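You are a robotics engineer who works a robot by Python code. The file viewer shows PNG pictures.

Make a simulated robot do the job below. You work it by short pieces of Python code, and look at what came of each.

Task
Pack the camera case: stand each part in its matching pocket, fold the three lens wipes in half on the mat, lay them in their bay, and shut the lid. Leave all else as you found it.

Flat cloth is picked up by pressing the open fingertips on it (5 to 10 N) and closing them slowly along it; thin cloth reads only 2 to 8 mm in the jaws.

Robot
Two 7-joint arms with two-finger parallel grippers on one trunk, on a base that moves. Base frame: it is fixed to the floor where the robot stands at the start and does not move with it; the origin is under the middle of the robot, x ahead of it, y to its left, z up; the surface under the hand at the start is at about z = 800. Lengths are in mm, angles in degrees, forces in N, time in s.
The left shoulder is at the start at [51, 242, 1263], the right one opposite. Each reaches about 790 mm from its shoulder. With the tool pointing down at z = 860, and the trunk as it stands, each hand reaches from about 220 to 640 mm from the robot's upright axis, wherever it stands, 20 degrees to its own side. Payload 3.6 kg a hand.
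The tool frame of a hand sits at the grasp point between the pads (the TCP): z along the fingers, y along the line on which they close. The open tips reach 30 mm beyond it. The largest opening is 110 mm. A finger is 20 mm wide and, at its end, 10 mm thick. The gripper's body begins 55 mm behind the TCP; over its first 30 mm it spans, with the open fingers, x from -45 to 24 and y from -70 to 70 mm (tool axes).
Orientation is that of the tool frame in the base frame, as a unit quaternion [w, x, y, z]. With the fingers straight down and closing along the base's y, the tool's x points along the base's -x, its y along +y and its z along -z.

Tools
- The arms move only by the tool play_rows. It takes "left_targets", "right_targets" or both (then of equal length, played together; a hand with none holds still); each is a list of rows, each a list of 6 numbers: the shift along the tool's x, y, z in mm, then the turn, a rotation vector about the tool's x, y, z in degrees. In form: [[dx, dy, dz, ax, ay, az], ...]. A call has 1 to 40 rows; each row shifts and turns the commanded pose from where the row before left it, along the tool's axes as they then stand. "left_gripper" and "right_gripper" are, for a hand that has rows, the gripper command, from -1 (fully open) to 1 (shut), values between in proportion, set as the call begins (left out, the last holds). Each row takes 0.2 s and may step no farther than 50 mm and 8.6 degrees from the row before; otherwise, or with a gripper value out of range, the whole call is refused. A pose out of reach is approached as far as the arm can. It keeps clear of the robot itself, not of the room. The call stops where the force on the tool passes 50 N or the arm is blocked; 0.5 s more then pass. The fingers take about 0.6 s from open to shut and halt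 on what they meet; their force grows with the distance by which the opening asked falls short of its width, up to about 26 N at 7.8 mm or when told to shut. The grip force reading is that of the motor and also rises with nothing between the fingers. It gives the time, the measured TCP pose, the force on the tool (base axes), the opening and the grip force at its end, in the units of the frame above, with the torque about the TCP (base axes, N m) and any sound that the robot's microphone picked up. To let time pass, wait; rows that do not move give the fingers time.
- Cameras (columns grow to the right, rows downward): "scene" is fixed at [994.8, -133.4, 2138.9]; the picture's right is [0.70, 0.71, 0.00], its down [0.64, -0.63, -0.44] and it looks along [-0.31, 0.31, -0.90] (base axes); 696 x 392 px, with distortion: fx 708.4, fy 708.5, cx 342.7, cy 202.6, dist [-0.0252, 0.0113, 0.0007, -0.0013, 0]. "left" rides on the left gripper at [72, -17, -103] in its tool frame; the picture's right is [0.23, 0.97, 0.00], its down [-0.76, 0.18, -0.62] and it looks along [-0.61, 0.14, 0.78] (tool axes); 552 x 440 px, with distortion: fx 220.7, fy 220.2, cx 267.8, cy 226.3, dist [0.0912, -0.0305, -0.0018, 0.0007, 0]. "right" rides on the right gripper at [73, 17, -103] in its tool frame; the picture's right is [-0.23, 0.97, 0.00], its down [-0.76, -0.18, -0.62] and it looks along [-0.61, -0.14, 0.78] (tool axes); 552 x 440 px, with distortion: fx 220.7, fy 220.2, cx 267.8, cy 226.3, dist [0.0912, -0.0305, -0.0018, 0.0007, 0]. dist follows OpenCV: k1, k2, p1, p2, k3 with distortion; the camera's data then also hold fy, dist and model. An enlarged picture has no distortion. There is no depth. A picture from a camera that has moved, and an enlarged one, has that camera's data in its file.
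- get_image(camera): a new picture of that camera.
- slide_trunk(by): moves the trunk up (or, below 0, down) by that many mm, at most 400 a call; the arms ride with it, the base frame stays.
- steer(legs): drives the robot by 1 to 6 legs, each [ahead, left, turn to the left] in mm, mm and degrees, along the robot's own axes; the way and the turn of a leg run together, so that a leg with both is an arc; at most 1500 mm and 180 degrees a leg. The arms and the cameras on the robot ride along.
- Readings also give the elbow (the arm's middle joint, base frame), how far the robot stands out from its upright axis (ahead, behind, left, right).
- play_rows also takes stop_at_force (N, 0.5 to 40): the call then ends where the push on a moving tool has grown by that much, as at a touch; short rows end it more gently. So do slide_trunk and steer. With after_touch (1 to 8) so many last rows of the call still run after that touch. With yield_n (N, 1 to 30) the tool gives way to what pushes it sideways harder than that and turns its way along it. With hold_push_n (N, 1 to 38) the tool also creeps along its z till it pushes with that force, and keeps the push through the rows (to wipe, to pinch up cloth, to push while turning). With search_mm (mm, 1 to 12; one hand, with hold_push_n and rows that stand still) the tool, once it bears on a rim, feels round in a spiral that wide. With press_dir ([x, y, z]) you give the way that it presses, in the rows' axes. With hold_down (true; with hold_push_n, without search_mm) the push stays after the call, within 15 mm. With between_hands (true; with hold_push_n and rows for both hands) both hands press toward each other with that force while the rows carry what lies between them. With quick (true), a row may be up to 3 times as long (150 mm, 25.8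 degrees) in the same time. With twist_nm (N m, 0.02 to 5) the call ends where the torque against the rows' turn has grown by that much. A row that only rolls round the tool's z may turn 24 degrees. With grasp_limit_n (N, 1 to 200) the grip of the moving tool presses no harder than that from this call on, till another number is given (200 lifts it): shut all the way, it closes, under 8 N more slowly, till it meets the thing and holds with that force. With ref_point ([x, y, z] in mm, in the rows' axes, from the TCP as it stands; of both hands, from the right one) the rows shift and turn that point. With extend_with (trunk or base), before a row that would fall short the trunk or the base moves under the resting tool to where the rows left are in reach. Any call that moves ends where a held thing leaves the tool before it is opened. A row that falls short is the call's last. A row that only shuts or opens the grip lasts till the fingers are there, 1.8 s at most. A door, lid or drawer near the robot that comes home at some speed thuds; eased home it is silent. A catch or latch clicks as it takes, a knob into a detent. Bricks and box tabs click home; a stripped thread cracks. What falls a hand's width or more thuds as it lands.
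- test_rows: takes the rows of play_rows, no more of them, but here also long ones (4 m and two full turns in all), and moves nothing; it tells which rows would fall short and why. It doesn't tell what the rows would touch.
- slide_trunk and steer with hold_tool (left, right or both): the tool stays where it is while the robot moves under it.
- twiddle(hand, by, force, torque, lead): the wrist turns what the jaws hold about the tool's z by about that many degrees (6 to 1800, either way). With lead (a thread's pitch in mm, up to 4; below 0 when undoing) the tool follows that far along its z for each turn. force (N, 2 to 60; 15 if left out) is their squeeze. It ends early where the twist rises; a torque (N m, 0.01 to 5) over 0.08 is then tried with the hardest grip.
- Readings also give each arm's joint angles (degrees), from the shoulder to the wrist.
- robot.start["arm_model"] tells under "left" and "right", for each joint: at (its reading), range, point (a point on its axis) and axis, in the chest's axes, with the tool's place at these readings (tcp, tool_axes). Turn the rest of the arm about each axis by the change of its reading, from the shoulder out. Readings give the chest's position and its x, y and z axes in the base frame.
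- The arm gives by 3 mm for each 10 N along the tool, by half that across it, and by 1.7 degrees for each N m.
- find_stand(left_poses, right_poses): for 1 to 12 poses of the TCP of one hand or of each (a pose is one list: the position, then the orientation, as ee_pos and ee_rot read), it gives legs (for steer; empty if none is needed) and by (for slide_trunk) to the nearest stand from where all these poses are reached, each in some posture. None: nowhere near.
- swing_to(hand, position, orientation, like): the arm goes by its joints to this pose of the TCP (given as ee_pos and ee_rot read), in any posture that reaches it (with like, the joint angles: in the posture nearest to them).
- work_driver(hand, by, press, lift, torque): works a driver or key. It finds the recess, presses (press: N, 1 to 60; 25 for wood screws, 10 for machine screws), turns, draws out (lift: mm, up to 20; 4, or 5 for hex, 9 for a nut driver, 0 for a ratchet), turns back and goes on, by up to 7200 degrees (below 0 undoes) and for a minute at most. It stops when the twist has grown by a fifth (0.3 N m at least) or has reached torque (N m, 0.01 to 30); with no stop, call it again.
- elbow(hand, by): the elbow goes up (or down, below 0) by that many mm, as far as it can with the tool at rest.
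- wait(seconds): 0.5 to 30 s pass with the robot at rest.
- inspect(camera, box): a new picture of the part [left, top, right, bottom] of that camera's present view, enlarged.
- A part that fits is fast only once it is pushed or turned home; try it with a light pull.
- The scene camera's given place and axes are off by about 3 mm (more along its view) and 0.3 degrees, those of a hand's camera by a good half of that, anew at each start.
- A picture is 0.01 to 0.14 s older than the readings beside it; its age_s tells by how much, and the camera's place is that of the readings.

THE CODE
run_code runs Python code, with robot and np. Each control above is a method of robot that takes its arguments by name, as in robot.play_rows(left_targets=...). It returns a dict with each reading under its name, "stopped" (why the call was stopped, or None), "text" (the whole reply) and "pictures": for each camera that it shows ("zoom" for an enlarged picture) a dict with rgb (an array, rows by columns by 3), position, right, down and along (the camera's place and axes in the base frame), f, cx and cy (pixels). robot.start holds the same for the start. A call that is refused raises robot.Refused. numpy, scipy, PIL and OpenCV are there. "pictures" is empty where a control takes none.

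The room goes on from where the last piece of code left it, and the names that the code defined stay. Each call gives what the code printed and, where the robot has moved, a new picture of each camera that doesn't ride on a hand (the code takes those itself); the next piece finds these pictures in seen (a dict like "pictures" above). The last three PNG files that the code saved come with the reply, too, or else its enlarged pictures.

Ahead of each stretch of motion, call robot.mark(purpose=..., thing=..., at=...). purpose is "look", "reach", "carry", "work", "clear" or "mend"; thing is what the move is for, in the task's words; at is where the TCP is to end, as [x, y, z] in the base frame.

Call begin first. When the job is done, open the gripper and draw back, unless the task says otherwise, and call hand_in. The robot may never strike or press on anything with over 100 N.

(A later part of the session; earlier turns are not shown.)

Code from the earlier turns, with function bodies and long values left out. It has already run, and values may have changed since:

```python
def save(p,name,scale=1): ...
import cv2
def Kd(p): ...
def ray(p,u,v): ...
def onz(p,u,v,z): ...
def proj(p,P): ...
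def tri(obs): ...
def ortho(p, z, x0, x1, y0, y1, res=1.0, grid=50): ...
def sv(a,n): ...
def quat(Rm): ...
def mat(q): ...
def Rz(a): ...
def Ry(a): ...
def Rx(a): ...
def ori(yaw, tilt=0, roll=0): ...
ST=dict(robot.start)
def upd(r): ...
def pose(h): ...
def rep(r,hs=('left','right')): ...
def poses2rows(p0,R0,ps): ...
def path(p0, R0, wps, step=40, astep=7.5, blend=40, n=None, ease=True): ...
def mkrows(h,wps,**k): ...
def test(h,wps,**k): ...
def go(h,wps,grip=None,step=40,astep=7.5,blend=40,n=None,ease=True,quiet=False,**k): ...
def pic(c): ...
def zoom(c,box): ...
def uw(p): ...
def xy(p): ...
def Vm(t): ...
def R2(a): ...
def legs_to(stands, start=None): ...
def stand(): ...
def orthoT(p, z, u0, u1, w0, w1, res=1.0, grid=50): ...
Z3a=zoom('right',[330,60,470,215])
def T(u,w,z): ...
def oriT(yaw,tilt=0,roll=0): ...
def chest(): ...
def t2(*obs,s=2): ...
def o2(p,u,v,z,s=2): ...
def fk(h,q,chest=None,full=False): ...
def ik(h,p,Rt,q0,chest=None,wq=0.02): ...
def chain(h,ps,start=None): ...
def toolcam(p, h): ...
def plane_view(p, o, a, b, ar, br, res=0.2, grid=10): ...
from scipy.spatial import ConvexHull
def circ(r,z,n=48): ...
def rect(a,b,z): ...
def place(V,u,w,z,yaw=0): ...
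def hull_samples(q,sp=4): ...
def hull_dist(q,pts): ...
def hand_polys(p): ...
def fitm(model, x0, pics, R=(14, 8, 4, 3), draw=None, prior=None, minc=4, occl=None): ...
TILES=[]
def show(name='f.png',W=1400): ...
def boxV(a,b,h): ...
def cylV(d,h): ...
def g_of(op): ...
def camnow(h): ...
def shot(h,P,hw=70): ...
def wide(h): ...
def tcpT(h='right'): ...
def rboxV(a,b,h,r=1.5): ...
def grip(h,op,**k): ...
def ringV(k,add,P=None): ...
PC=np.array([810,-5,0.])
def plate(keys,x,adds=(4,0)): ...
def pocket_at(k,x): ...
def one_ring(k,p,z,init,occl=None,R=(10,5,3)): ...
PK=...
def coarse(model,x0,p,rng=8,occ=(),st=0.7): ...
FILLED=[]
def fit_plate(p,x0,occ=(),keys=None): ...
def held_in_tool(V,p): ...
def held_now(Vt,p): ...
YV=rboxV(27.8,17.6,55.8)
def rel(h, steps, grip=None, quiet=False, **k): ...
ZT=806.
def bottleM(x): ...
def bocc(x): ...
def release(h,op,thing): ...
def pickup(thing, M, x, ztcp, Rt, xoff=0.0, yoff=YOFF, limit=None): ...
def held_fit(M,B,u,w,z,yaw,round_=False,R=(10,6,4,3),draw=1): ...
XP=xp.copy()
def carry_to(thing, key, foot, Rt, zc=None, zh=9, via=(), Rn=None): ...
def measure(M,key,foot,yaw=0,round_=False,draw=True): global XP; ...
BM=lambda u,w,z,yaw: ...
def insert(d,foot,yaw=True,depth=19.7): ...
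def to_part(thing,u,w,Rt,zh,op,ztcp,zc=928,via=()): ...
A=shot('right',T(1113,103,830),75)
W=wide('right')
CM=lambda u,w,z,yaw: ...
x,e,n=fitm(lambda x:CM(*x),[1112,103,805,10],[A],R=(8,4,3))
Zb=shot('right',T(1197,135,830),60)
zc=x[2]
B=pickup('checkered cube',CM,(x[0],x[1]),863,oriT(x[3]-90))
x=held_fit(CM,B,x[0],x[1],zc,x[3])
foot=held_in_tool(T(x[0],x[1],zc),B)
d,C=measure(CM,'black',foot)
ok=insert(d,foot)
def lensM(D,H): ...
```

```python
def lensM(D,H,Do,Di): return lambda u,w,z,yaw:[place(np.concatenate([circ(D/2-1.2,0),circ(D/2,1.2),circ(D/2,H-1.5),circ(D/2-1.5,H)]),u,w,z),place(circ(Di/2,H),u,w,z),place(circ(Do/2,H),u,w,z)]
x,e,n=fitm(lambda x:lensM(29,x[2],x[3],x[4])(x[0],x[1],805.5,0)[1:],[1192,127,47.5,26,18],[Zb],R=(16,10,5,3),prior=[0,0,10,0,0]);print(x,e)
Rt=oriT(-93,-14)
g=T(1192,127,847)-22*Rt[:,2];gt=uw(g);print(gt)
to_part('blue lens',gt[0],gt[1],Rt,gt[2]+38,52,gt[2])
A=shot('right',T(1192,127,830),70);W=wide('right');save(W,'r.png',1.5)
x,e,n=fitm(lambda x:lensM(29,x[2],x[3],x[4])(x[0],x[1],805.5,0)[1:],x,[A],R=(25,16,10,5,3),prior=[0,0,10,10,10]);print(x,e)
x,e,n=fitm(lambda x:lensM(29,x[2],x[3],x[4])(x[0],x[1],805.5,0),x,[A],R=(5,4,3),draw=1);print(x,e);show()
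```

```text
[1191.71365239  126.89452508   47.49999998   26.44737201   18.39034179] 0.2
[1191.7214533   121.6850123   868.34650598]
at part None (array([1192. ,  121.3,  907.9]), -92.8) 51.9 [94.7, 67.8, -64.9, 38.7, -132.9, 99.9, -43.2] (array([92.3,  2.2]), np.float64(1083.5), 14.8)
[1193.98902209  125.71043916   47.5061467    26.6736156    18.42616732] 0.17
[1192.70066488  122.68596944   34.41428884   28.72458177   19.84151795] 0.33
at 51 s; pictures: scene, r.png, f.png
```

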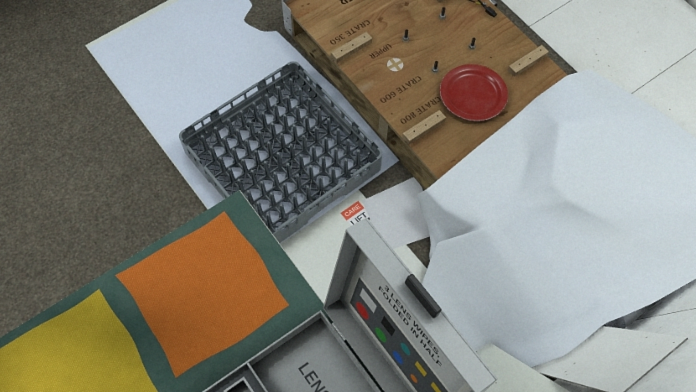

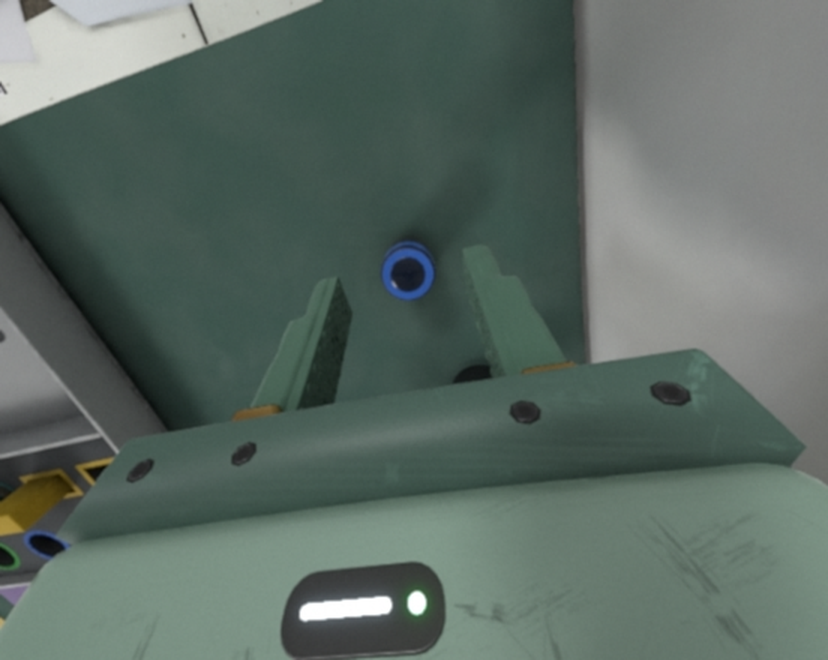

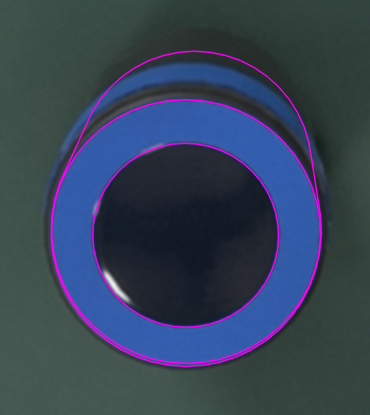

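```python
def overlay(p,Vs,sc=2,gain=1.0):
    im=np.clip(np.asarray(p['rgb']).astype(float)*gain,0,255).astype(np.uint8);im=cv2.resize(im,None,fx=sc,fy=sc,interpolation=cv2.INTER_CUBIC);al=[]
    for V in Vs:
        q=proj(p,V);H=(q[ConvexHull(q).vertices]+.5)*sc-.5;cv2.polylines(im,[(H*16).astype(np.int32)],True,(255,0,255),1,cv2.LINE_AA,4);al.append(H)
    al=np.concatenate(al);a=np.clip(al.min(0)-40,0,None).astype(int);b=(al.max(0)+40).astype(int);TILES.append(im[a[1]:b[1],a[0]:b[0]])
for H in(46,48,50):
    x,e,n=fitm(lambda x:lensM(29,H,x[2],x[3])(x[0],x[1],805.5,0)[1:],[1191.7,126.9,26.4,18.4],[Zb],R=(12,6,3));print(H,x)
    overlay(Zb,lensM(29,H,x[2],x[3])(x[0],x[1],805.5,0),sc=1,gain=2.2)
    x,e,n=fitm(lambda x:lensM(29,H,x[2],x[3])(x[0],x[1],805.5,0)[1:],[1194,125.7,26.6,18.4],[A],R=(12,6,3));print(H,x)
    overlay(A,lensM(29,H,x[2],x[3])(x[0],x[1],805.5,0),sc=2,gain=2.2)
show()
```

```text
46 [1192.43162193  126.41550428   26.70869018   18.57206237]
46 [1193.8426387   125.36687485   26.91090579   18.59681651]
48 [1191.4743543   127.0541863    26.36021601   18.32978674]
48 [1194.03525869  125.82298915   26.60101009   18.38336459]
50 [1190.51709943  127.69285356   26.01183964   18.08755457]
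50 [1194.22847313  126.27893363   26.29075986   18.16912851]
at 51 s; pictures: f.png
```

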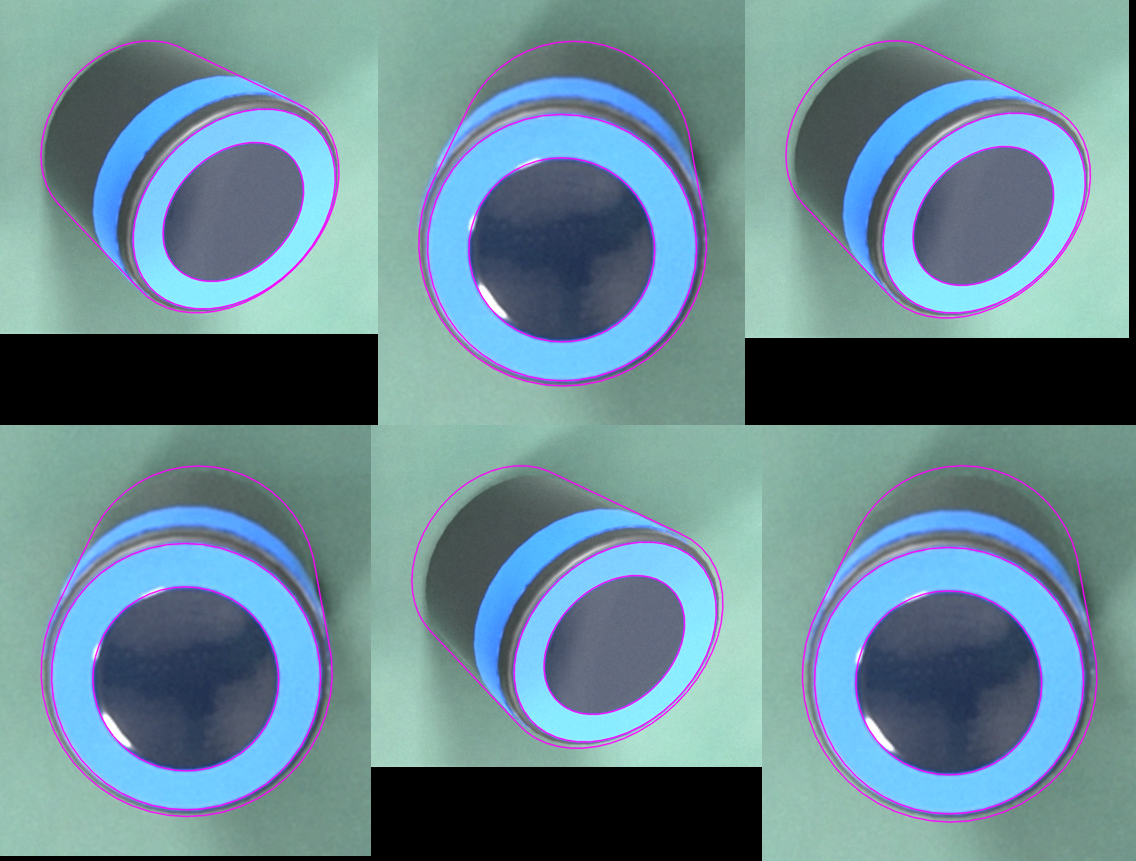

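```python
LB=lensM(29,45.5,27,18.6)
def pickup2(thing,u,w,zg,Rt,yoff=1.4):
    # zg: height on the part's axis that meets the pads' middle line 9 mm above the tips
    tgt=T(u,w,zg)-22*Rt[:,2]-Rt[:,1]*yoff
    robot.mark(purpose='reach',thing=thing,at=list(tgt))
    go('right',[(tgt,Rt)],step=25,quiet=True)
    r=grip('right',0);print('gripped',ST['right_opening'],ST['right_grasp_force'],tcpT(),ST['right_contact_force'])
    return shot('right',T(u,w,ZT+27),80)
def measure(M,key,foot,yaw=0,round_=False,draw=True,Mfit=None):
    global XP
    p,Rt=pose('right');f0=uw(p+Rt@foot)
    C=shot('right',T(f0[0],f0[1],f0[2]+2),110)
    x=held_fit(Mfit or M,C,f0[0],f0[1],f0[2],yaw,round_,R=(8,5,3),draw=0)
    occ=M(x[0],x[1],f0[2],x[2])+[place(cylV(max(PK[k][2:])*(1.15 if len(PK[k])>3 else 1),38),*pocket_at(k,XP)) for k in FILLED]
    xp,e,n=fit_plate(C,XP,occ=occ);c=pocket_at(key,xp);TILES.pop()
    overlay(C,M(x[0],x[1],f0[2],x[2])+plate([key],xp,(4.3,0)),sc=3,gain=1.5)
    d=np.array([c[0]-x[0],c[1]-x[1],c[2]-f0[2],xp[3]-x[2]+yaw])
    print('plate',np.round(xp,2),e,n,'pred foot',np.round(f0,1),'-> correct',np.round(d,2));XP=xp
    return d,C
Rt=oriT(-93,-14)
B=pickup2('blue lens',1193.8,125.3,844,Rt)
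LBr=lambda *a:LB(*a)[1:]
x=held_fit(LBr,B,1193.8,125.3,805.5,0,True,R=(16,8,4,3),draw=0);overlay(B,LB(x[0],x[1],805.5,0),gain=2)
foot=held_in_tool(T(x[0],x[1],805.5),B);print(foot)
Rg=pose('right')[1]
carry_to('blue lens','blue',foot,Rz(3)@Rg,zc=890)
d,C=measure(LB,'blue',foot,round_=True,Mfit=LBr);show()
```

```text
gripped 27.6 25.8 (array([1191.6,  120.2,  866.4]), -93.3) [0.0, -1.4, 2.2]
held [1193.61  125.24    0.  ] 805.5 0.2 163
[-9.85117322  1.69069758 60.32103486]
carried None (array([819.1, -40.9, 904.3]), -90.5) 27.6
held [820.57 -35.17   0.  ] 843.4 0.14 119
plate [ 3.9400e+00  2.4800e+00  8.3618e+02 -2.2000e-01] 0.23 414 pred foot [820.7 -35.8 843.4] -> correct [ 1.04  0.12 -7.21 -0.22]
at 56 s; pictures: scene, f.png
```

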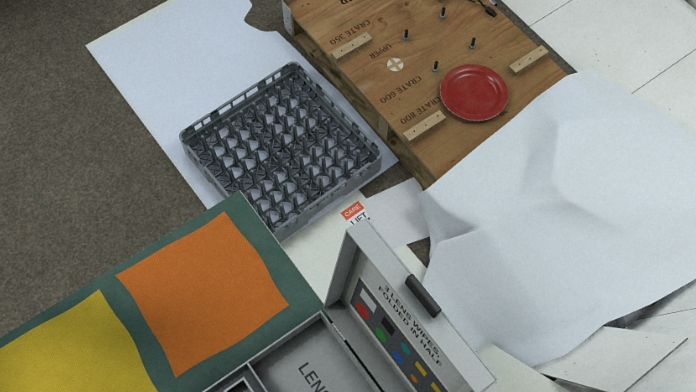

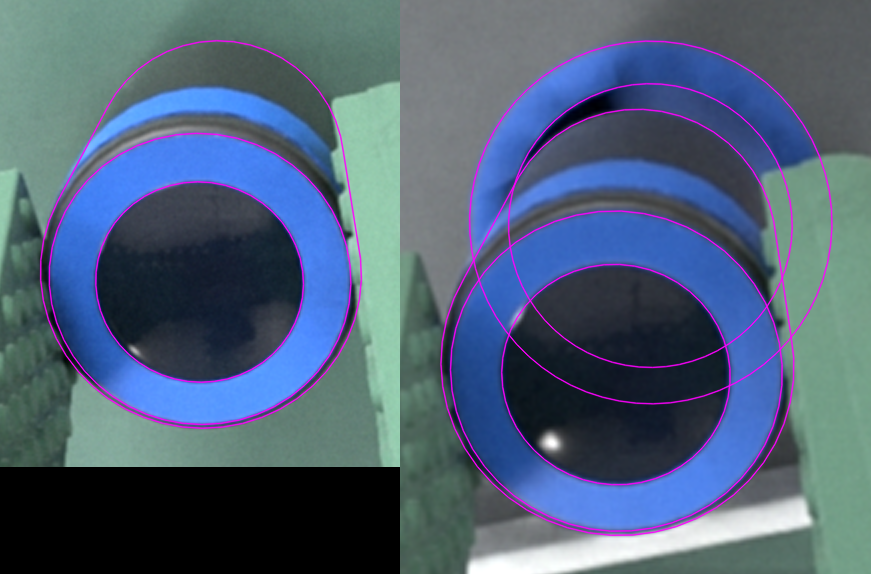

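```python
ok=insert(d,foot,yaw=False)
if ok:
    FILLED.append('blue');release('right',36,'blue lens')
    Rt=oriT(0,10);g=uw(T(1219.5,17,849)-22*Rt[:,2])
    print(chain('right',[(T(820,-41,930),oriT(-90,-14)),(T(g[0],g[1],930),Rt),(T(*g),Rt),(T(g[0],g[1],955),Rt),(T(690,-35,955),Rt),(T(690,-35,880),Rt)])[:200])
    to_part('red lens',g[0],g[1],Rt,g[2]+40,62,g[2],zc=932)
    A=shot('right',T(1219,17,835),80);W=wide('right');save(W,'r.png',1.5)
    for H in(50,53,56):
        x,e,n=fitm(lambda x:lensM(40,H,x[2],x[3])(x[0],x[1],805.5,0)[1:],[1219,17,38,26],[A],R=(25,14,6,3),prior=[0,0,2,2]);print(H,x,e)
        overlay(A,lensM(40,H,x[2],x[3])(x[0],x[1],805.5,0),sc=2,gain=2.2)
    show()
```

```text
insert: went 27.8 of 26.9 stop False [0.2, -0.5, 3.9] (array([820.3, -40.5, 876.5]), -90.4)
every row is in reach
at part None (array([1216.2,   19.6,  910.8]), 0.3) 61.5 [86.7, 83.9, -65.0, 65.2, -143.6, 116.5, -133.9] (array([92.1,  2.3]), np.float64(1083.5), 14.8)
50 [1215.33021792   16.48729126   38.10773335   29.67335419] 0.15
53 [1215.74726027   16.95403368   33.16388674   33.1609158 ] 0.95
56 [1213.84538553   17.26074954   32.46022964   32.45986982] 1.01
at 63 s; pictures: scene, r.png, f.png
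```

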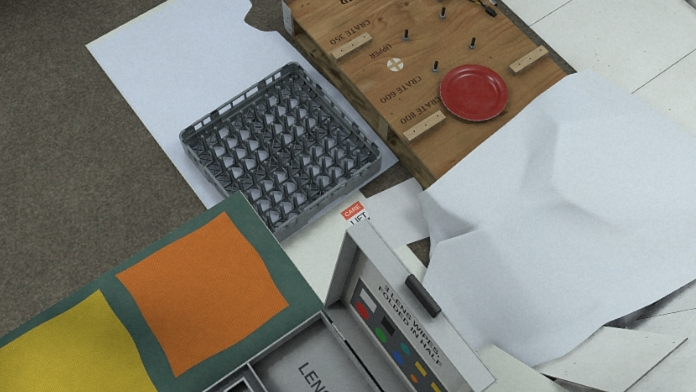

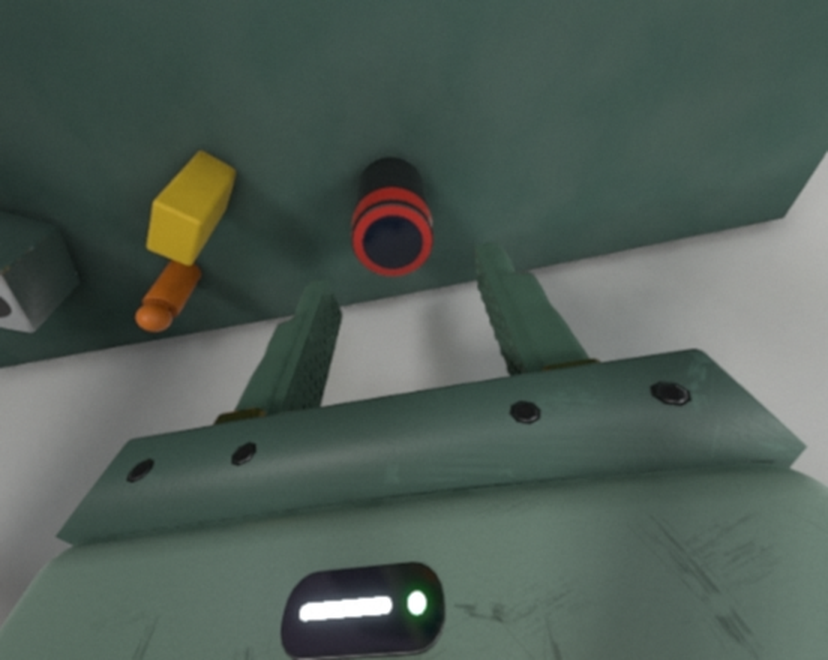

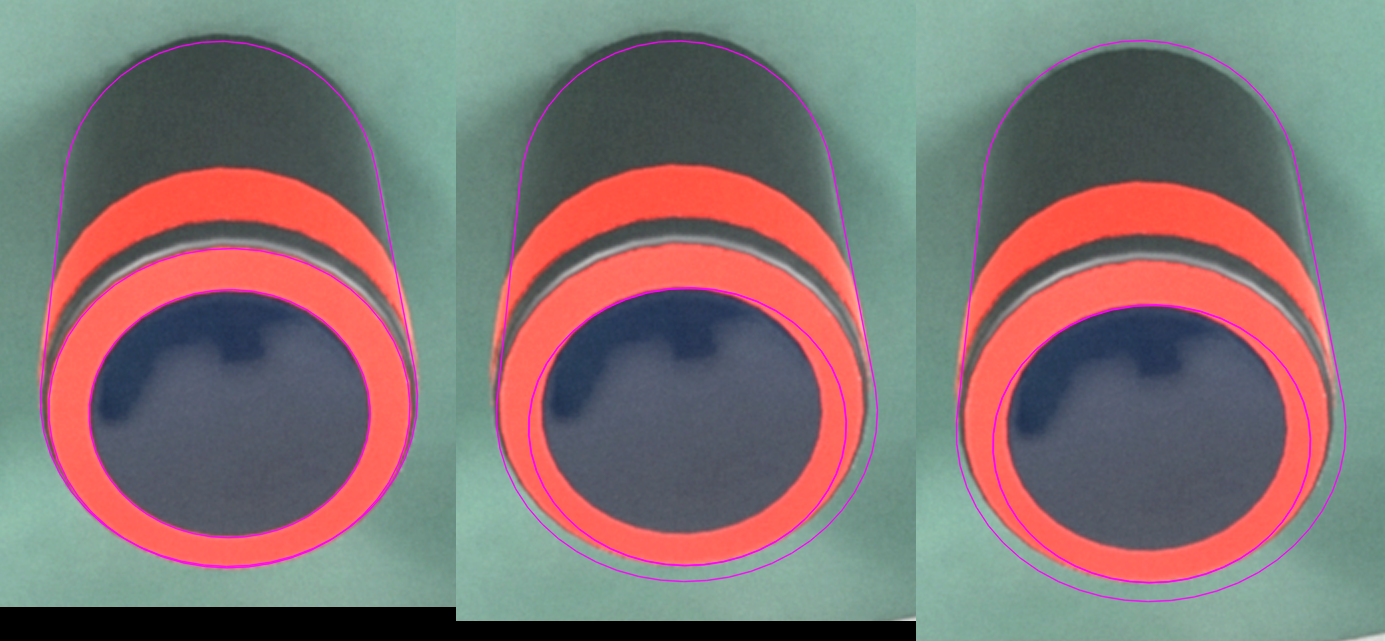

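```python
def lens_fit(p,D,u,w,ztop,H):
    x,e,n=fitm(lambda x:lensM(D,0,D-2,D-10.4)(x[0],x[1],x[2],0)[1:],[u,w,ztop],[p],R=(12,6,4,3))
    h,e2,n=fitm(lambda h:[place(circ(D/2-0.5,0),x[0],x[1],x[2]-h[0])],[H],[p],R=(10,6,4),occl=lambda h:[place(np.concatenate([circ(D/2+1,0),circ(D/2+1,-H+8)]),x[0],x[1],x[2])])
    print('lens',np.round(x,2),e,'H',h,e2,n);return x,float(h[0])
x,H=lens_fit(A,40,1215.3,16.5,855.5,52)
zb=x[2]-H;LR=lensM(40,H,38,29.6);LRr=lambda *a:LR(*a)[1:]
overlay(A,LR(x[0],x[1],zb,0),gain=2)
B=pickup2('red lens',x[0],x[1],847,oriT(0,10))
x=held_fit(LRr,B,x[0],x[1],zb,0,True,R=(16,8,4,3),draw=0);overlay(B,LR(x[0],x[1],zb,0),gain=2)
foot=held_in_tool(T(x[0],x[1],zb),B);print(foot)
Rg=pose('right')[1]
XP=np.array([0.5,0,836,-0.2])
carry_to('red lens','red',foot,Rg,zc=892,zh=15)
d,C=measure(LR,'red',foot,round_=True,Mfit=LRr);show();save(C,'z1.png',1.5)
```

```text
lens [1215.09   16.54  855.89] 0.15 H [52.29692059] 0.3 34
gripped 39.0 25.9 (array([1210.7,   15.1,  868.9]), -0.1) [1.1, 1.5, 1.9]
held [1215.3    15.63    0.  ] 803.6 0.38 232
[ 7.03893237  0.42193629 65.08849252]
carried None (array([688.7, -38.2, 917.4]), -0.1) 39.0
held [693.73 -37.87   0.  ] 852.1 0.3 171
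plate [-1.2600e+00  3.4000e-01  8.3472e+02 -3.6000e-01] 0.21 452 pred foot [693.1 -37.8 852.1] -> correct [ -2.99   1.46 -17.35  -0.36]
at 68 s; pictures: scene, f.png, z1.png
```

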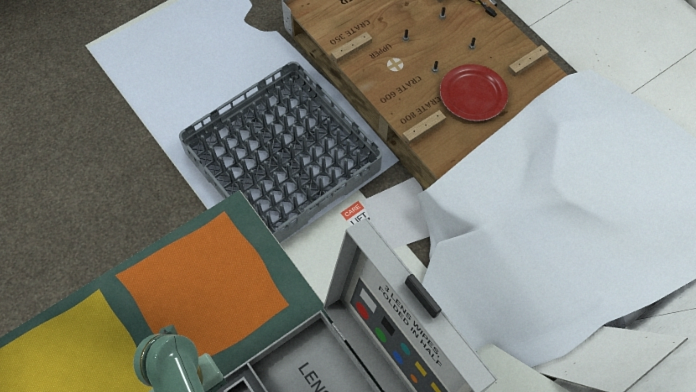

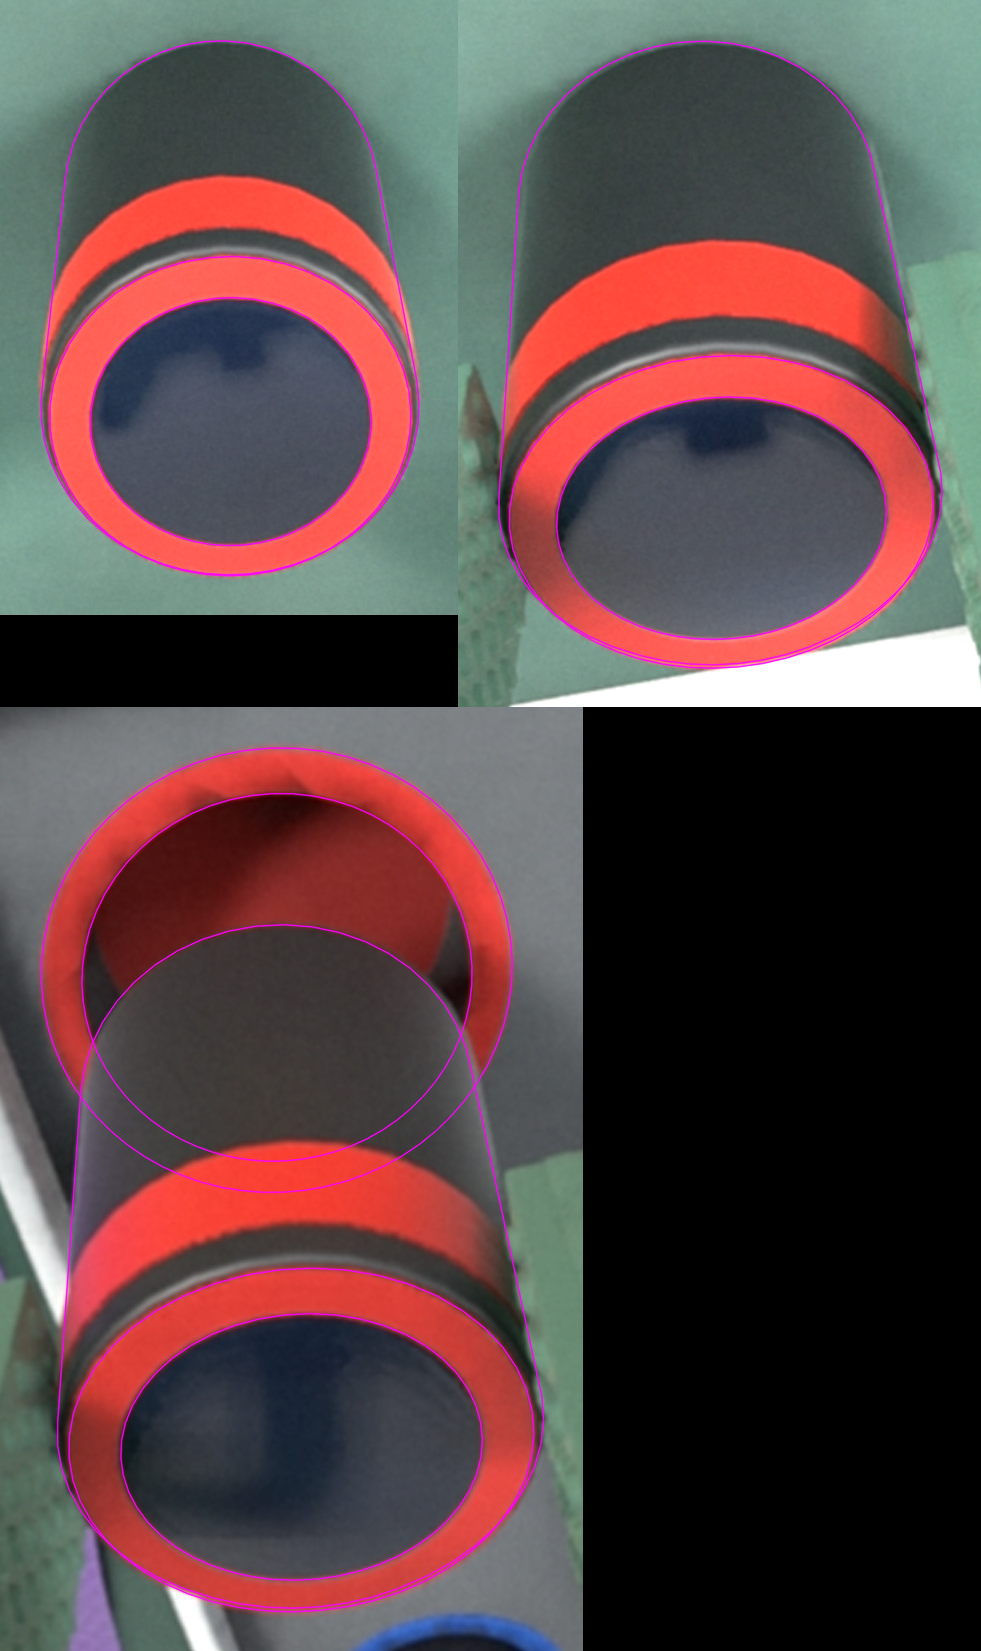

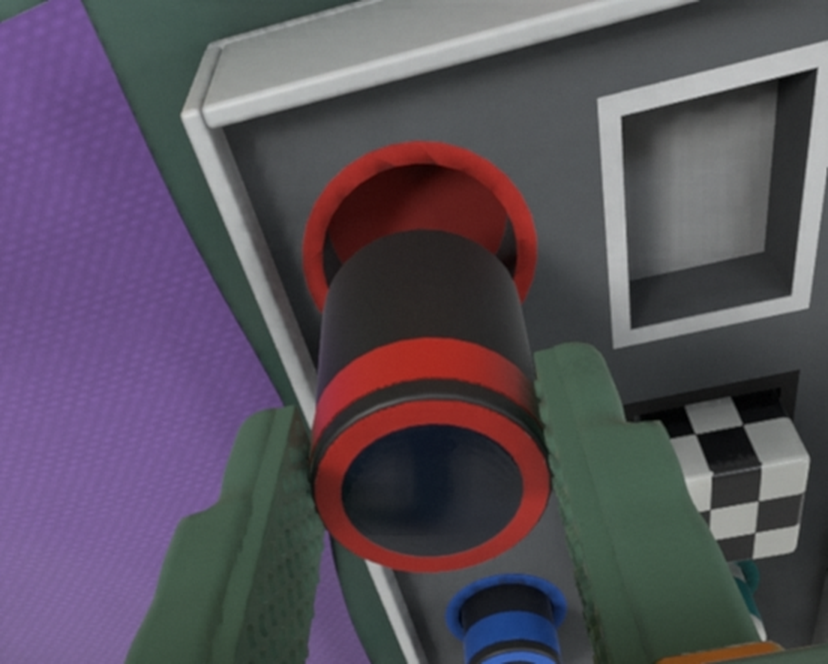

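```python
def approach(d,h=4.5,yaw=False):
    dz=d[2]+h;rel('right',[(d[0]*0.7,d[1]*0.7,dz*0.6)+((d[3],) if yaw else ()),(d[0]*0.3,d[1]*0.3,dz*0.4)],quiet=True)
def insert(d,foot,yaw=True,depth=19.7):
    tot=-d[2]+depth;a=min(3,max(0.5,-d[2]-3))
    st=[(d[0],d[1],-a)+((d[3],) if yaw else ()),(0,0,-2)]
    rest=tot+3-2-a;n=int(np.ceil(rest/5));st+=[(0,0,-rest/n)]*n
    z0=pose('right')[0][2];r=rel('right',st,stop_at_force=4,quiet=True)
    went=z0-pose('right')[0][2];print('insert: went',round(went,1),'of',round(tot,1),'stop',bool(r['stopped']),ST['right_contact_force'],tcpT())
    return abs(went-tot)<2.8
d[1]-=0.3
approach(d)
d,C=measure(LR,'red',foot,round_=True,Mfit=LRr);show();d[1]-=0.3
if np.hypot(d[0],d[1])<1.5:
    ok=insert(d,foot,yaw=False)
    if ok: FILLED.append('red');release('right',48,'red lens')
```

```text
held [690.34 -36.48   0.  ] 839.9 0.28 169
plate [-1.190e+00  4.900e-01  8.343e+02 -4.100e-01] 0.22 440 pred foot [689.8 -36.6 839.9] -> correct [ 0.44  0.31 -5.58 -0.41]
insert: went 25.9 of 25.3 stop True [-0.5, 0.1, -1.3] (array([685.5, -37.1, 879.3]), -0.1)
at 72 s; pictures: scene, f.png
```

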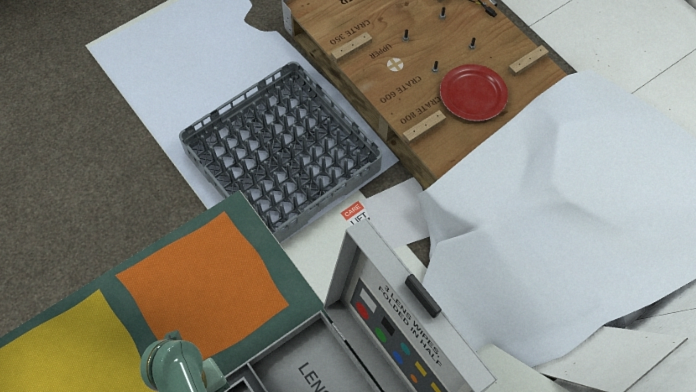

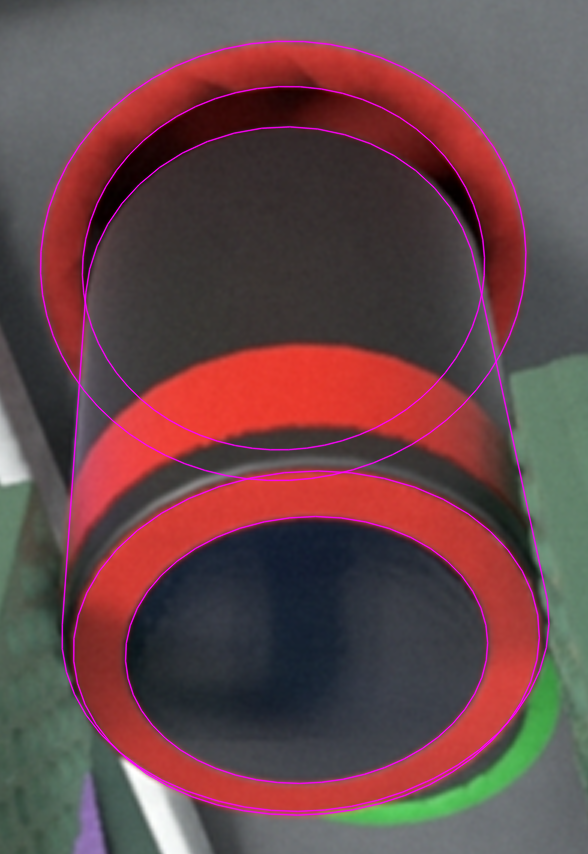

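```python
XP0=XP.copy()
Rt=oriT(-33.8,8);g=uw(T(1202,-207,844)-22*Rt[:,2])
print(chain('right',[(T(686,-37,935),oriT(0,10)),(T(g[0],g[1],935),Rt),(T(*g),Rt),(T(g[0],g[1],955),Rt),(T(692,25,955),oriT(0,8)),(T(692,25,875),oriT(0,8))])[:200])
to_part('small camera',g[0],g[1],Rt,g[2]+42,56,g[2],zc=935)
A=shot('right',T(1202,-207,835),80);W=wide('right');save(W,'r.png',1.5)
KM=lambda u,w,z,yaw:[place(rboxV(45.7,33.7,46),u,w,z,yaw)]
x,e,n=fitm(lambda x:[place(rect(45.4,33.4,0),*x)],[1202,-207,850,-33.8],[A],R=(30,16,8,4));print(x,e)
overlay(A,KM(x[0],x[1],x[2]-45.5,x[3]),gain=1.8);show()
```

```text
every row is in reach
at part None (array([1199.6, -204.9,  906.4]), -33.7) 55.8 [103.8, 124.4, -86.6, 111.0, -135.5, 119.5, -95.2] (array([91.8,  2.3]), np.float64(1083.7), 14.8)
[1204.35625336 -203.85426391  851.39329093  -33.73623679] 0.25
at 76 s; pictures: scene, r.png, f.png
```

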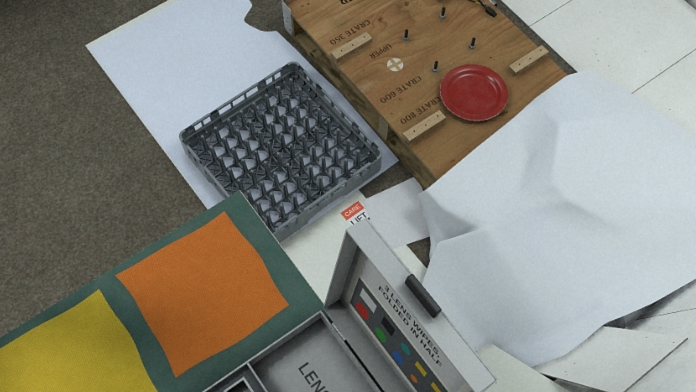

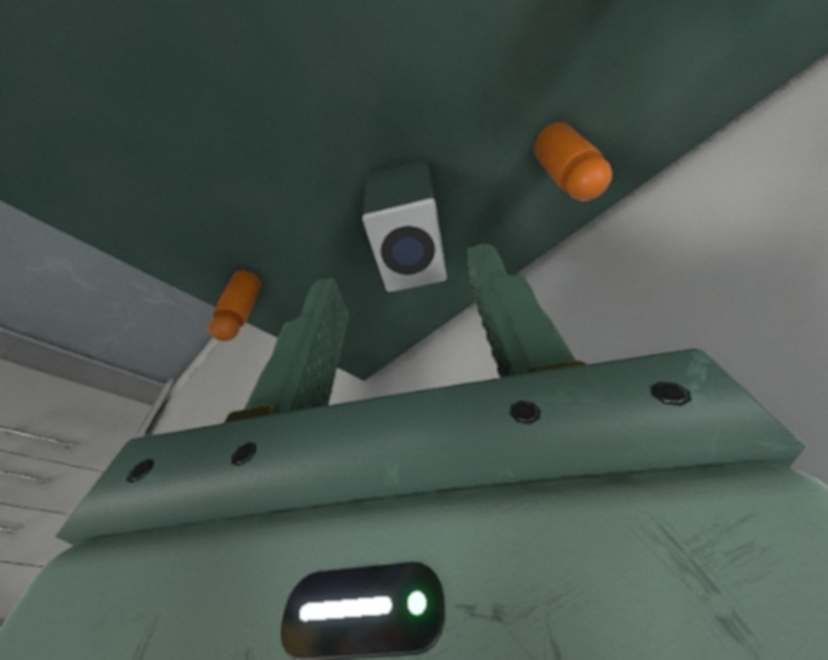

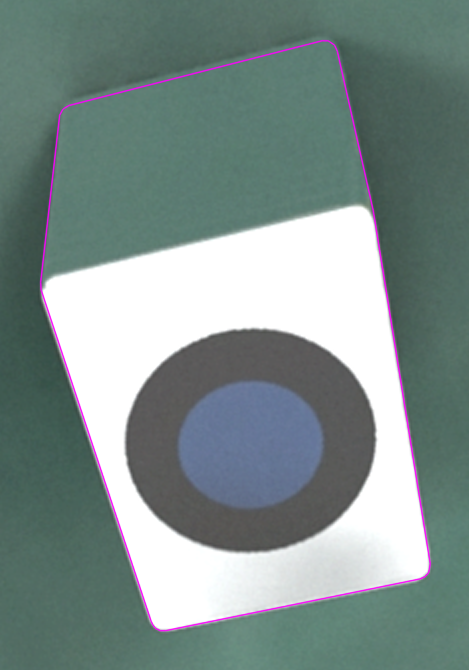

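```python
ZOA=shot('right',T(1158,-320,835),45);ZOB=shot('right',T(1238,-130,835),60)
zb=804.8;KM=lambda u,w,z,yaw:[place(rboxV(45.8,33.8,47),u,w,z,yaw)];KMt=lambda u,w,z,yaw:[place(rect(45.4,33.4,46.6),u,w,z,yaw)]
B=pickup2('small camera',x[0],x[1],843,oriT(x[3],8),yoff=0.8)
x=held_fit(KMt,B,x[0],x[1],zb,x[3],R=(14,8,4,3),draw=0);overlay(B,KM(x[0],x[1],zb,x[2]),gain=1.8)
foot=held_in_tool(T(x[0],x[1],zb),B);print(foot)
Rg=Rz(-0.4-x[2])@pose('right')[1]
carry_to('small camera','white',foot,Rg,zc=892,zh=10)
d,C=measure(KM,'white',foot,Mfit=KMt);show()
```

```text
gripped 33.3 26.4 (array([1201.4, -202.2,  865.6]), -33.7) [-0.3, -0.9, 1.1]
held [1204.82 -203.19  -33.37] 804.8 0.27 97
[ 5.02519156  0.54733349 60.6946565 ]
carried None (array([691.6,  25.3, 903.2]), -0.9) 33.3
held [ 6.9453e+02  2.5900e+01 -1.7000e-01] 842.4 0.18 68
plate [-1.3200e+00  6.0000e-01  8.3459e+02 -2.7000e-01] 0.12 208 pred foot [694.8  26.  842.4] -> correct [ 0.49 -0.26 -7.8  -0.1 ]
at 83 s; pictures: scene, f.png
```

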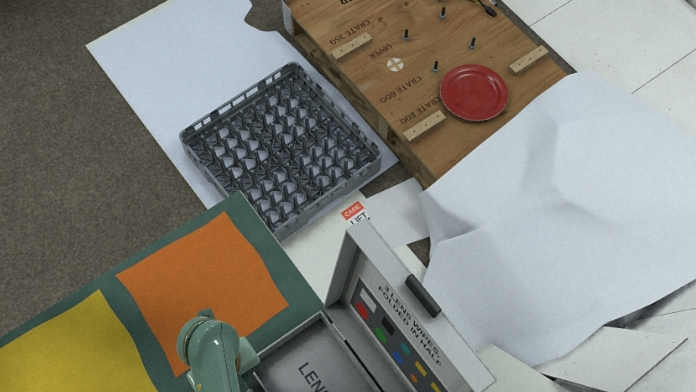

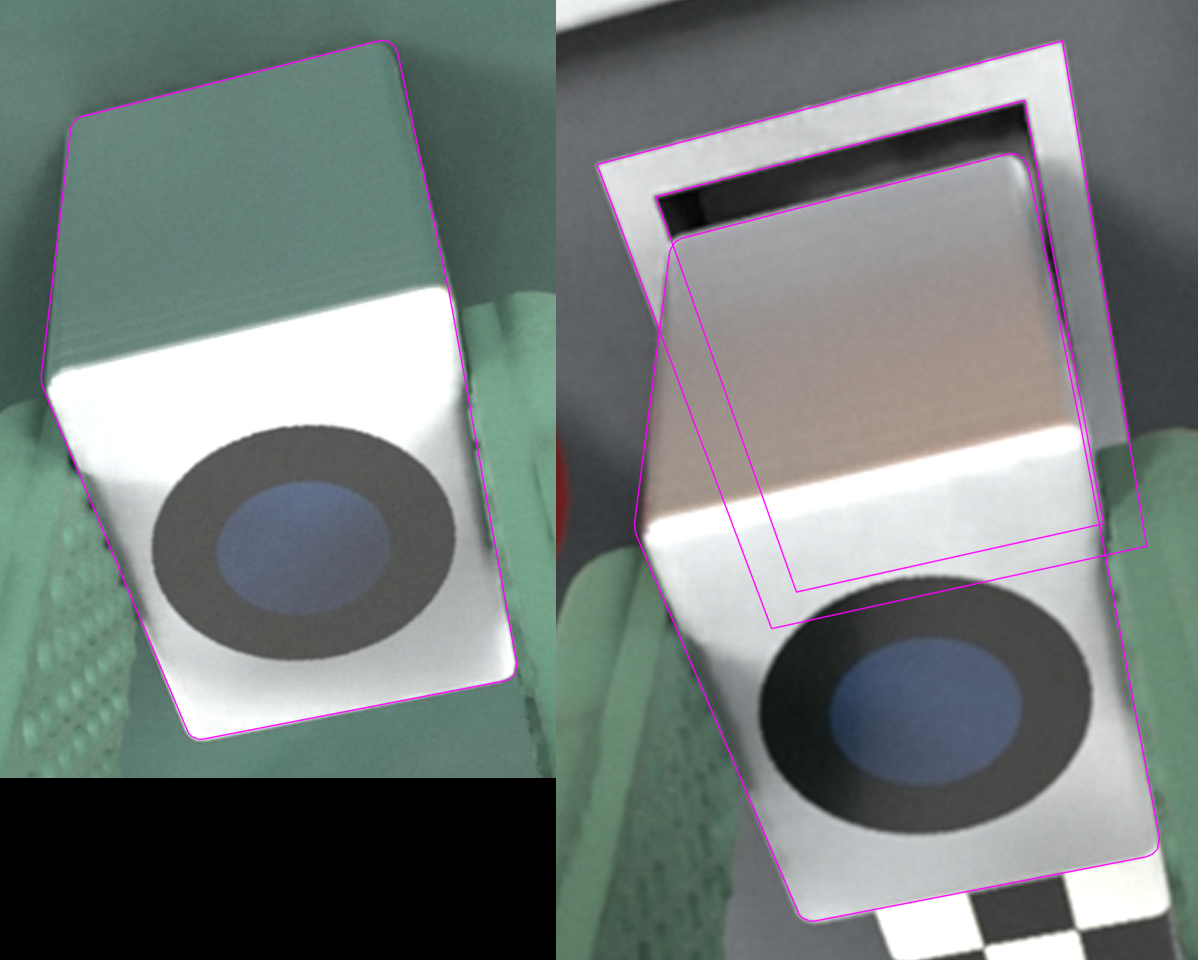

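```python
ok=insert(d,foot)
if ok:
    FILLED.append('white');release('right',40,'small camera')
    Rt=oriT(-47,8);g=uw(T(1191,-74,851)-22*Rt[:,2])
    to_part('yellow block',g[0],g[1],Rt,g[2]+40,40,g[2],zc=932)
    A=shot('right',T(1191,-74,835),70)
    YM=lambda u,w,z,yaw:[place(YV,u,w,z,yaw)]
    x,e,n=fitm(lambda x:YM(*x),[1191,-74,805,-47],[A],R=(30,16,8,4,3));print(x,e)
    overlay(A,YM(*x),gain=1.3);show()
```

```text
insert: went 26.6 of 27.5 stop True [-0.4, -0.2, -0.9] (array([692.5,  25.5, 876.6]), -0.9)
at part None (array([1189.2,  -72.4,  912.9]), -47.0) 40.2 [101.2, 99.3, -82.9, 87.7, -137.8, 123.8, -82.6] (array([92.3,  2.2]), np.float64(1083.4), 14.8)
[1189.96608521  -74.78882857  805.08945772  -46.78594617] 0.35
at 90 s; pictures: scene, f.png
```

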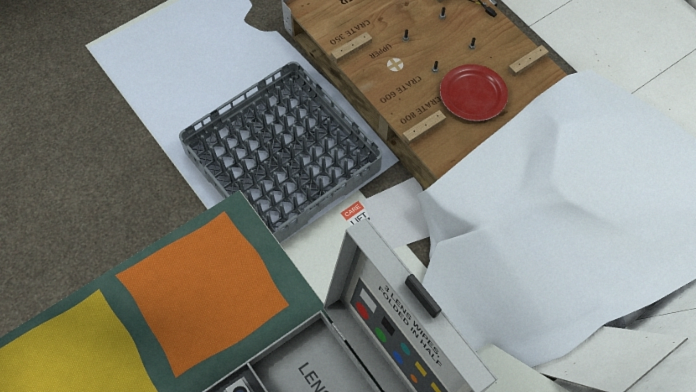

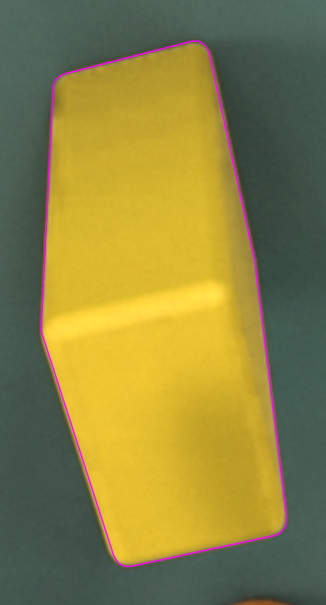

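```python
zb=x[2]
B=pickup2('yellow block',x[0],x[1],850,oriT(x[3],8),yoff=0.8)
x=held_fit(YM,B,x[0],x[1],zb,x[3],R=(14,8,4,3),draw=0);overlay(B,YM(x[0],x[1],zb,x[2]),gain=1.3)
foot=held_in_tool(T(x[0],x[1],zb),B);print(foot)
Rg=Rz(-0.3-x[2])@pose('right')[1]
carry_to('yellow block','y2',foot,Rg,zc=885,zh=10)
d,C=measure(YM,'y2',foot);show()
```

```text
gripped 17.1 25.4 (array([1187. ,  -73. ,  872.3]), -47.0) [-1.0, 0.4, 0.7]
held [1190.55  -74.85  -47.7 ] 805.1 0.65 87
[ 5.48852638  1.20474726 67.09415684]
carried None (array([917.7,  22.2, 910.6]), 0.6) 16.8
held [920.67  23.1    1.3 ] 843.4 0.45 60
Traceback (most recent call last):
  File "code39", line 16, in measure
    xp,e,n=fit_plate(C,XP,occ=occ);c=pocket_at(key,xp);TILES.pop()
           ~~~~~~~~~^^^^^^^^^^^^^^
  File "code28", line 26, in fit_plate
    return fitm(md,x,[p],R=(5,4,3),draw=1,occl=lambda x:list(occ))
  File "code23", line 48, in fitm
    s=least_squares(f,x,loss='cauchy',f_scale=max(0.7,rr/6),diff_step=None,x_scale=1.0);x=s.x
  File "code23", line 47, in f
    return np.concatenate(res)
           ~~~~~~~~~~~~~~^^^^^
ValueError: need at least one array to concatenate
at 95 s; pictures: scene, 305_zoom.png, 307_zoom.png
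```

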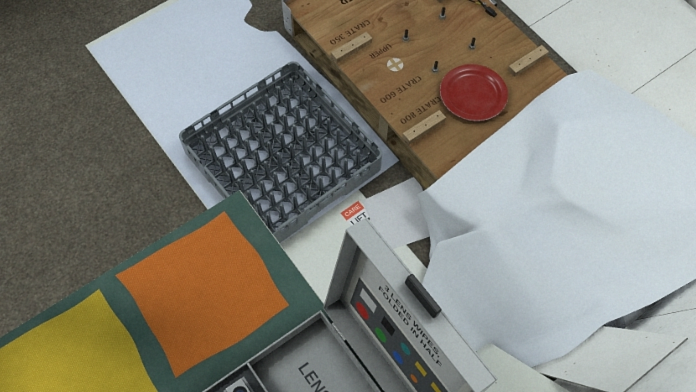

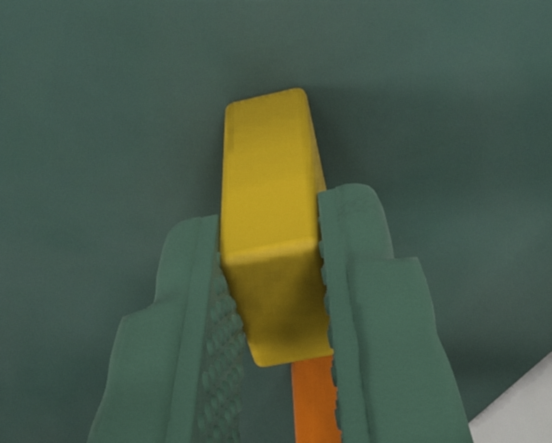

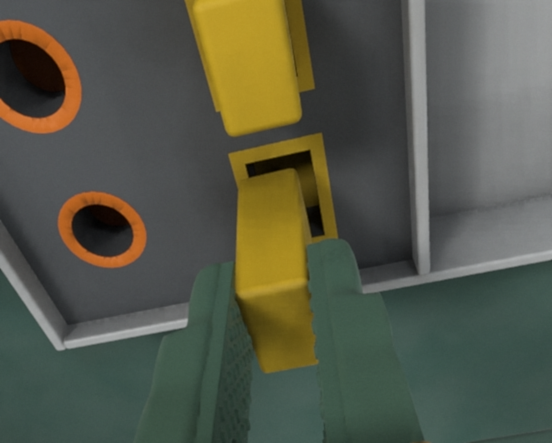

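```python
def inview(p,P,m=120):
    Q=np.array(P)-np.array(p['position'])
    if Q@np.array(p['along'])<60: return False
    q=proj(p,P)[0];return -m<q[0]<552+m and -m<q[1]<443+m
def fit_plate(p,x0,occ=()):
    keys=[k for k in PK if inview(p,xy(pocket_at(k,x0)),60)]
    md=lambda x:[place(ringV(k,a)-PC,PC[0]+x[0],PC[1]+x[1],x[2],x[3]) for k in keys for a in((4.3,) if k in FILLED else (4.3,0))]
    x=coarse(md,x0,p,occ=occ)
    return fitm(md,x,[p],R=(5,4,3),draw=1,occl=lambda x:list(occ))
def measure(M,key,foot,yaw=0,round_=False,draw=True,Mfit=None):
    global XP
    p,Rt=pose('right');f0=uw(p+Rt@foot)
    C=shot('right',T(f0[0],f0[1],f0[2]+2),110)
    x=held_fit(Mfit or M,C,f0[0],f0[1],f0[2],yaw,round_,R=(8,5,3),draw=0)
    occ=M(x[0],x[1],f0[2],x[2])+[place(cylV(max(PK[k][2:])*(1.1 if len(PK[k])>3 else 1),38),*pocket_at(k,XP)) for k in FILLED if inview(C,xy(pocket_at(k,XP)))]
    xp,e,n=fit_plate(C,XP,occ=occ);c=pocket_at(key,xp);TILES.pop()
    overlay(C,M(x[0],x[1],f0[2],x[2])+plate([key],xp,(4.3,0)),sc=3,gain=1.3)
    d=np.array([c[0]-x[0],c[1]-x[1],c[2]-f0[2],xp[3]-x[2]+yaw])
    print('plate',np.round(xp,2),e,n,'pred foot',np.round(f0,1),'-> correct',np.round(d,2));XP=xp
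    return d,C
TILES.clear()
d,C=measure(YM,'y2',foot);show()
```

```text
held [920.66  23.1    1.31] 843.4 0.45 60
plate [-3.0000e-01  2.2700e+00  8.3439e+02 -2.2000e-01] 0.19 287 pred foot [921.5  23.3 843.4] -> correct [ 1.75  3.23 -8.99 -1.53]
at 95 s; pictures: f.png
```

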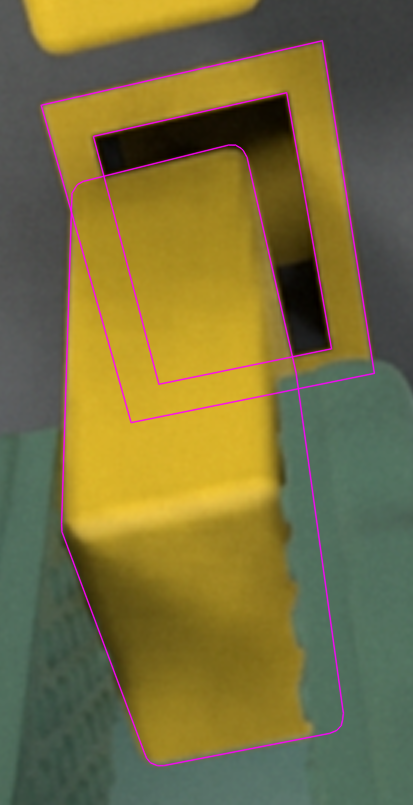

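```python
d[3]=-1.0;approach(d,yaw=True)
d,C=measure(YM,'y2',foot);d[3]=0
ok=False
if np.hypot(d[0],d[1])<1.5:
    ok=insert(d,foot,yaw=False)
def sph(r,z): 
    return np.concatenate([circ(r*np.cos(b),z+r*np.sin(b),32) for b in np.radians(np.arange(-80,81,10))])
def pegM(D,H,r,zs): return lambda u,w,z,yaw:[place(np.concatenate([circ(D/2-1,0),circ(D/2,1),circ(D/2,H-1),circ(D/2-1,H),sph(r,zs)]),u,w,z)]
for nm,p,x0 in[('OB',ZOB,[1238,-128]),('OA',ZOA,[1158,-317])]:
    x,e,n=fitm(lambda x:pegM(17.8,39,x[2],x[3])(x[0],x[1],805,0),x0+[8.3,46],[p],R=(25,14,8,4),prior=[0,0,5,1]);print(nm,x,e)
    overlay(p,pegM(17.8,39,x[2],x[3])(x[0],x[1],805,0),sc=1)
show()
if ok: FILLED.append('y2');release('right',26,'yellow block')
```

```text
held [ 9.2327e+02  2.6560e+01 -1.0000e-02] 838.4 0.37 59
plate [-1.300e-01  2.210e+00  8.344e+02 -2.100e-01] 0.17 276 pred foot [923.4  26.9 838.4] -> correct [-0.69 -0.26 -3.98 -0.2 ]
insert: went 22.7 of 23.7 stop True [-0.4, 0.0, -0.5] (array([918.5,  25.1, 882.9]), -0.5)
OB [1237.62381074 -129.17976169    7.75365696   47.66386401] 0.75
OA [1160.22060496 -314.77393588    7.74059469   47.04092608] 0.32
at 98 s; pictures: scene, f.png
```

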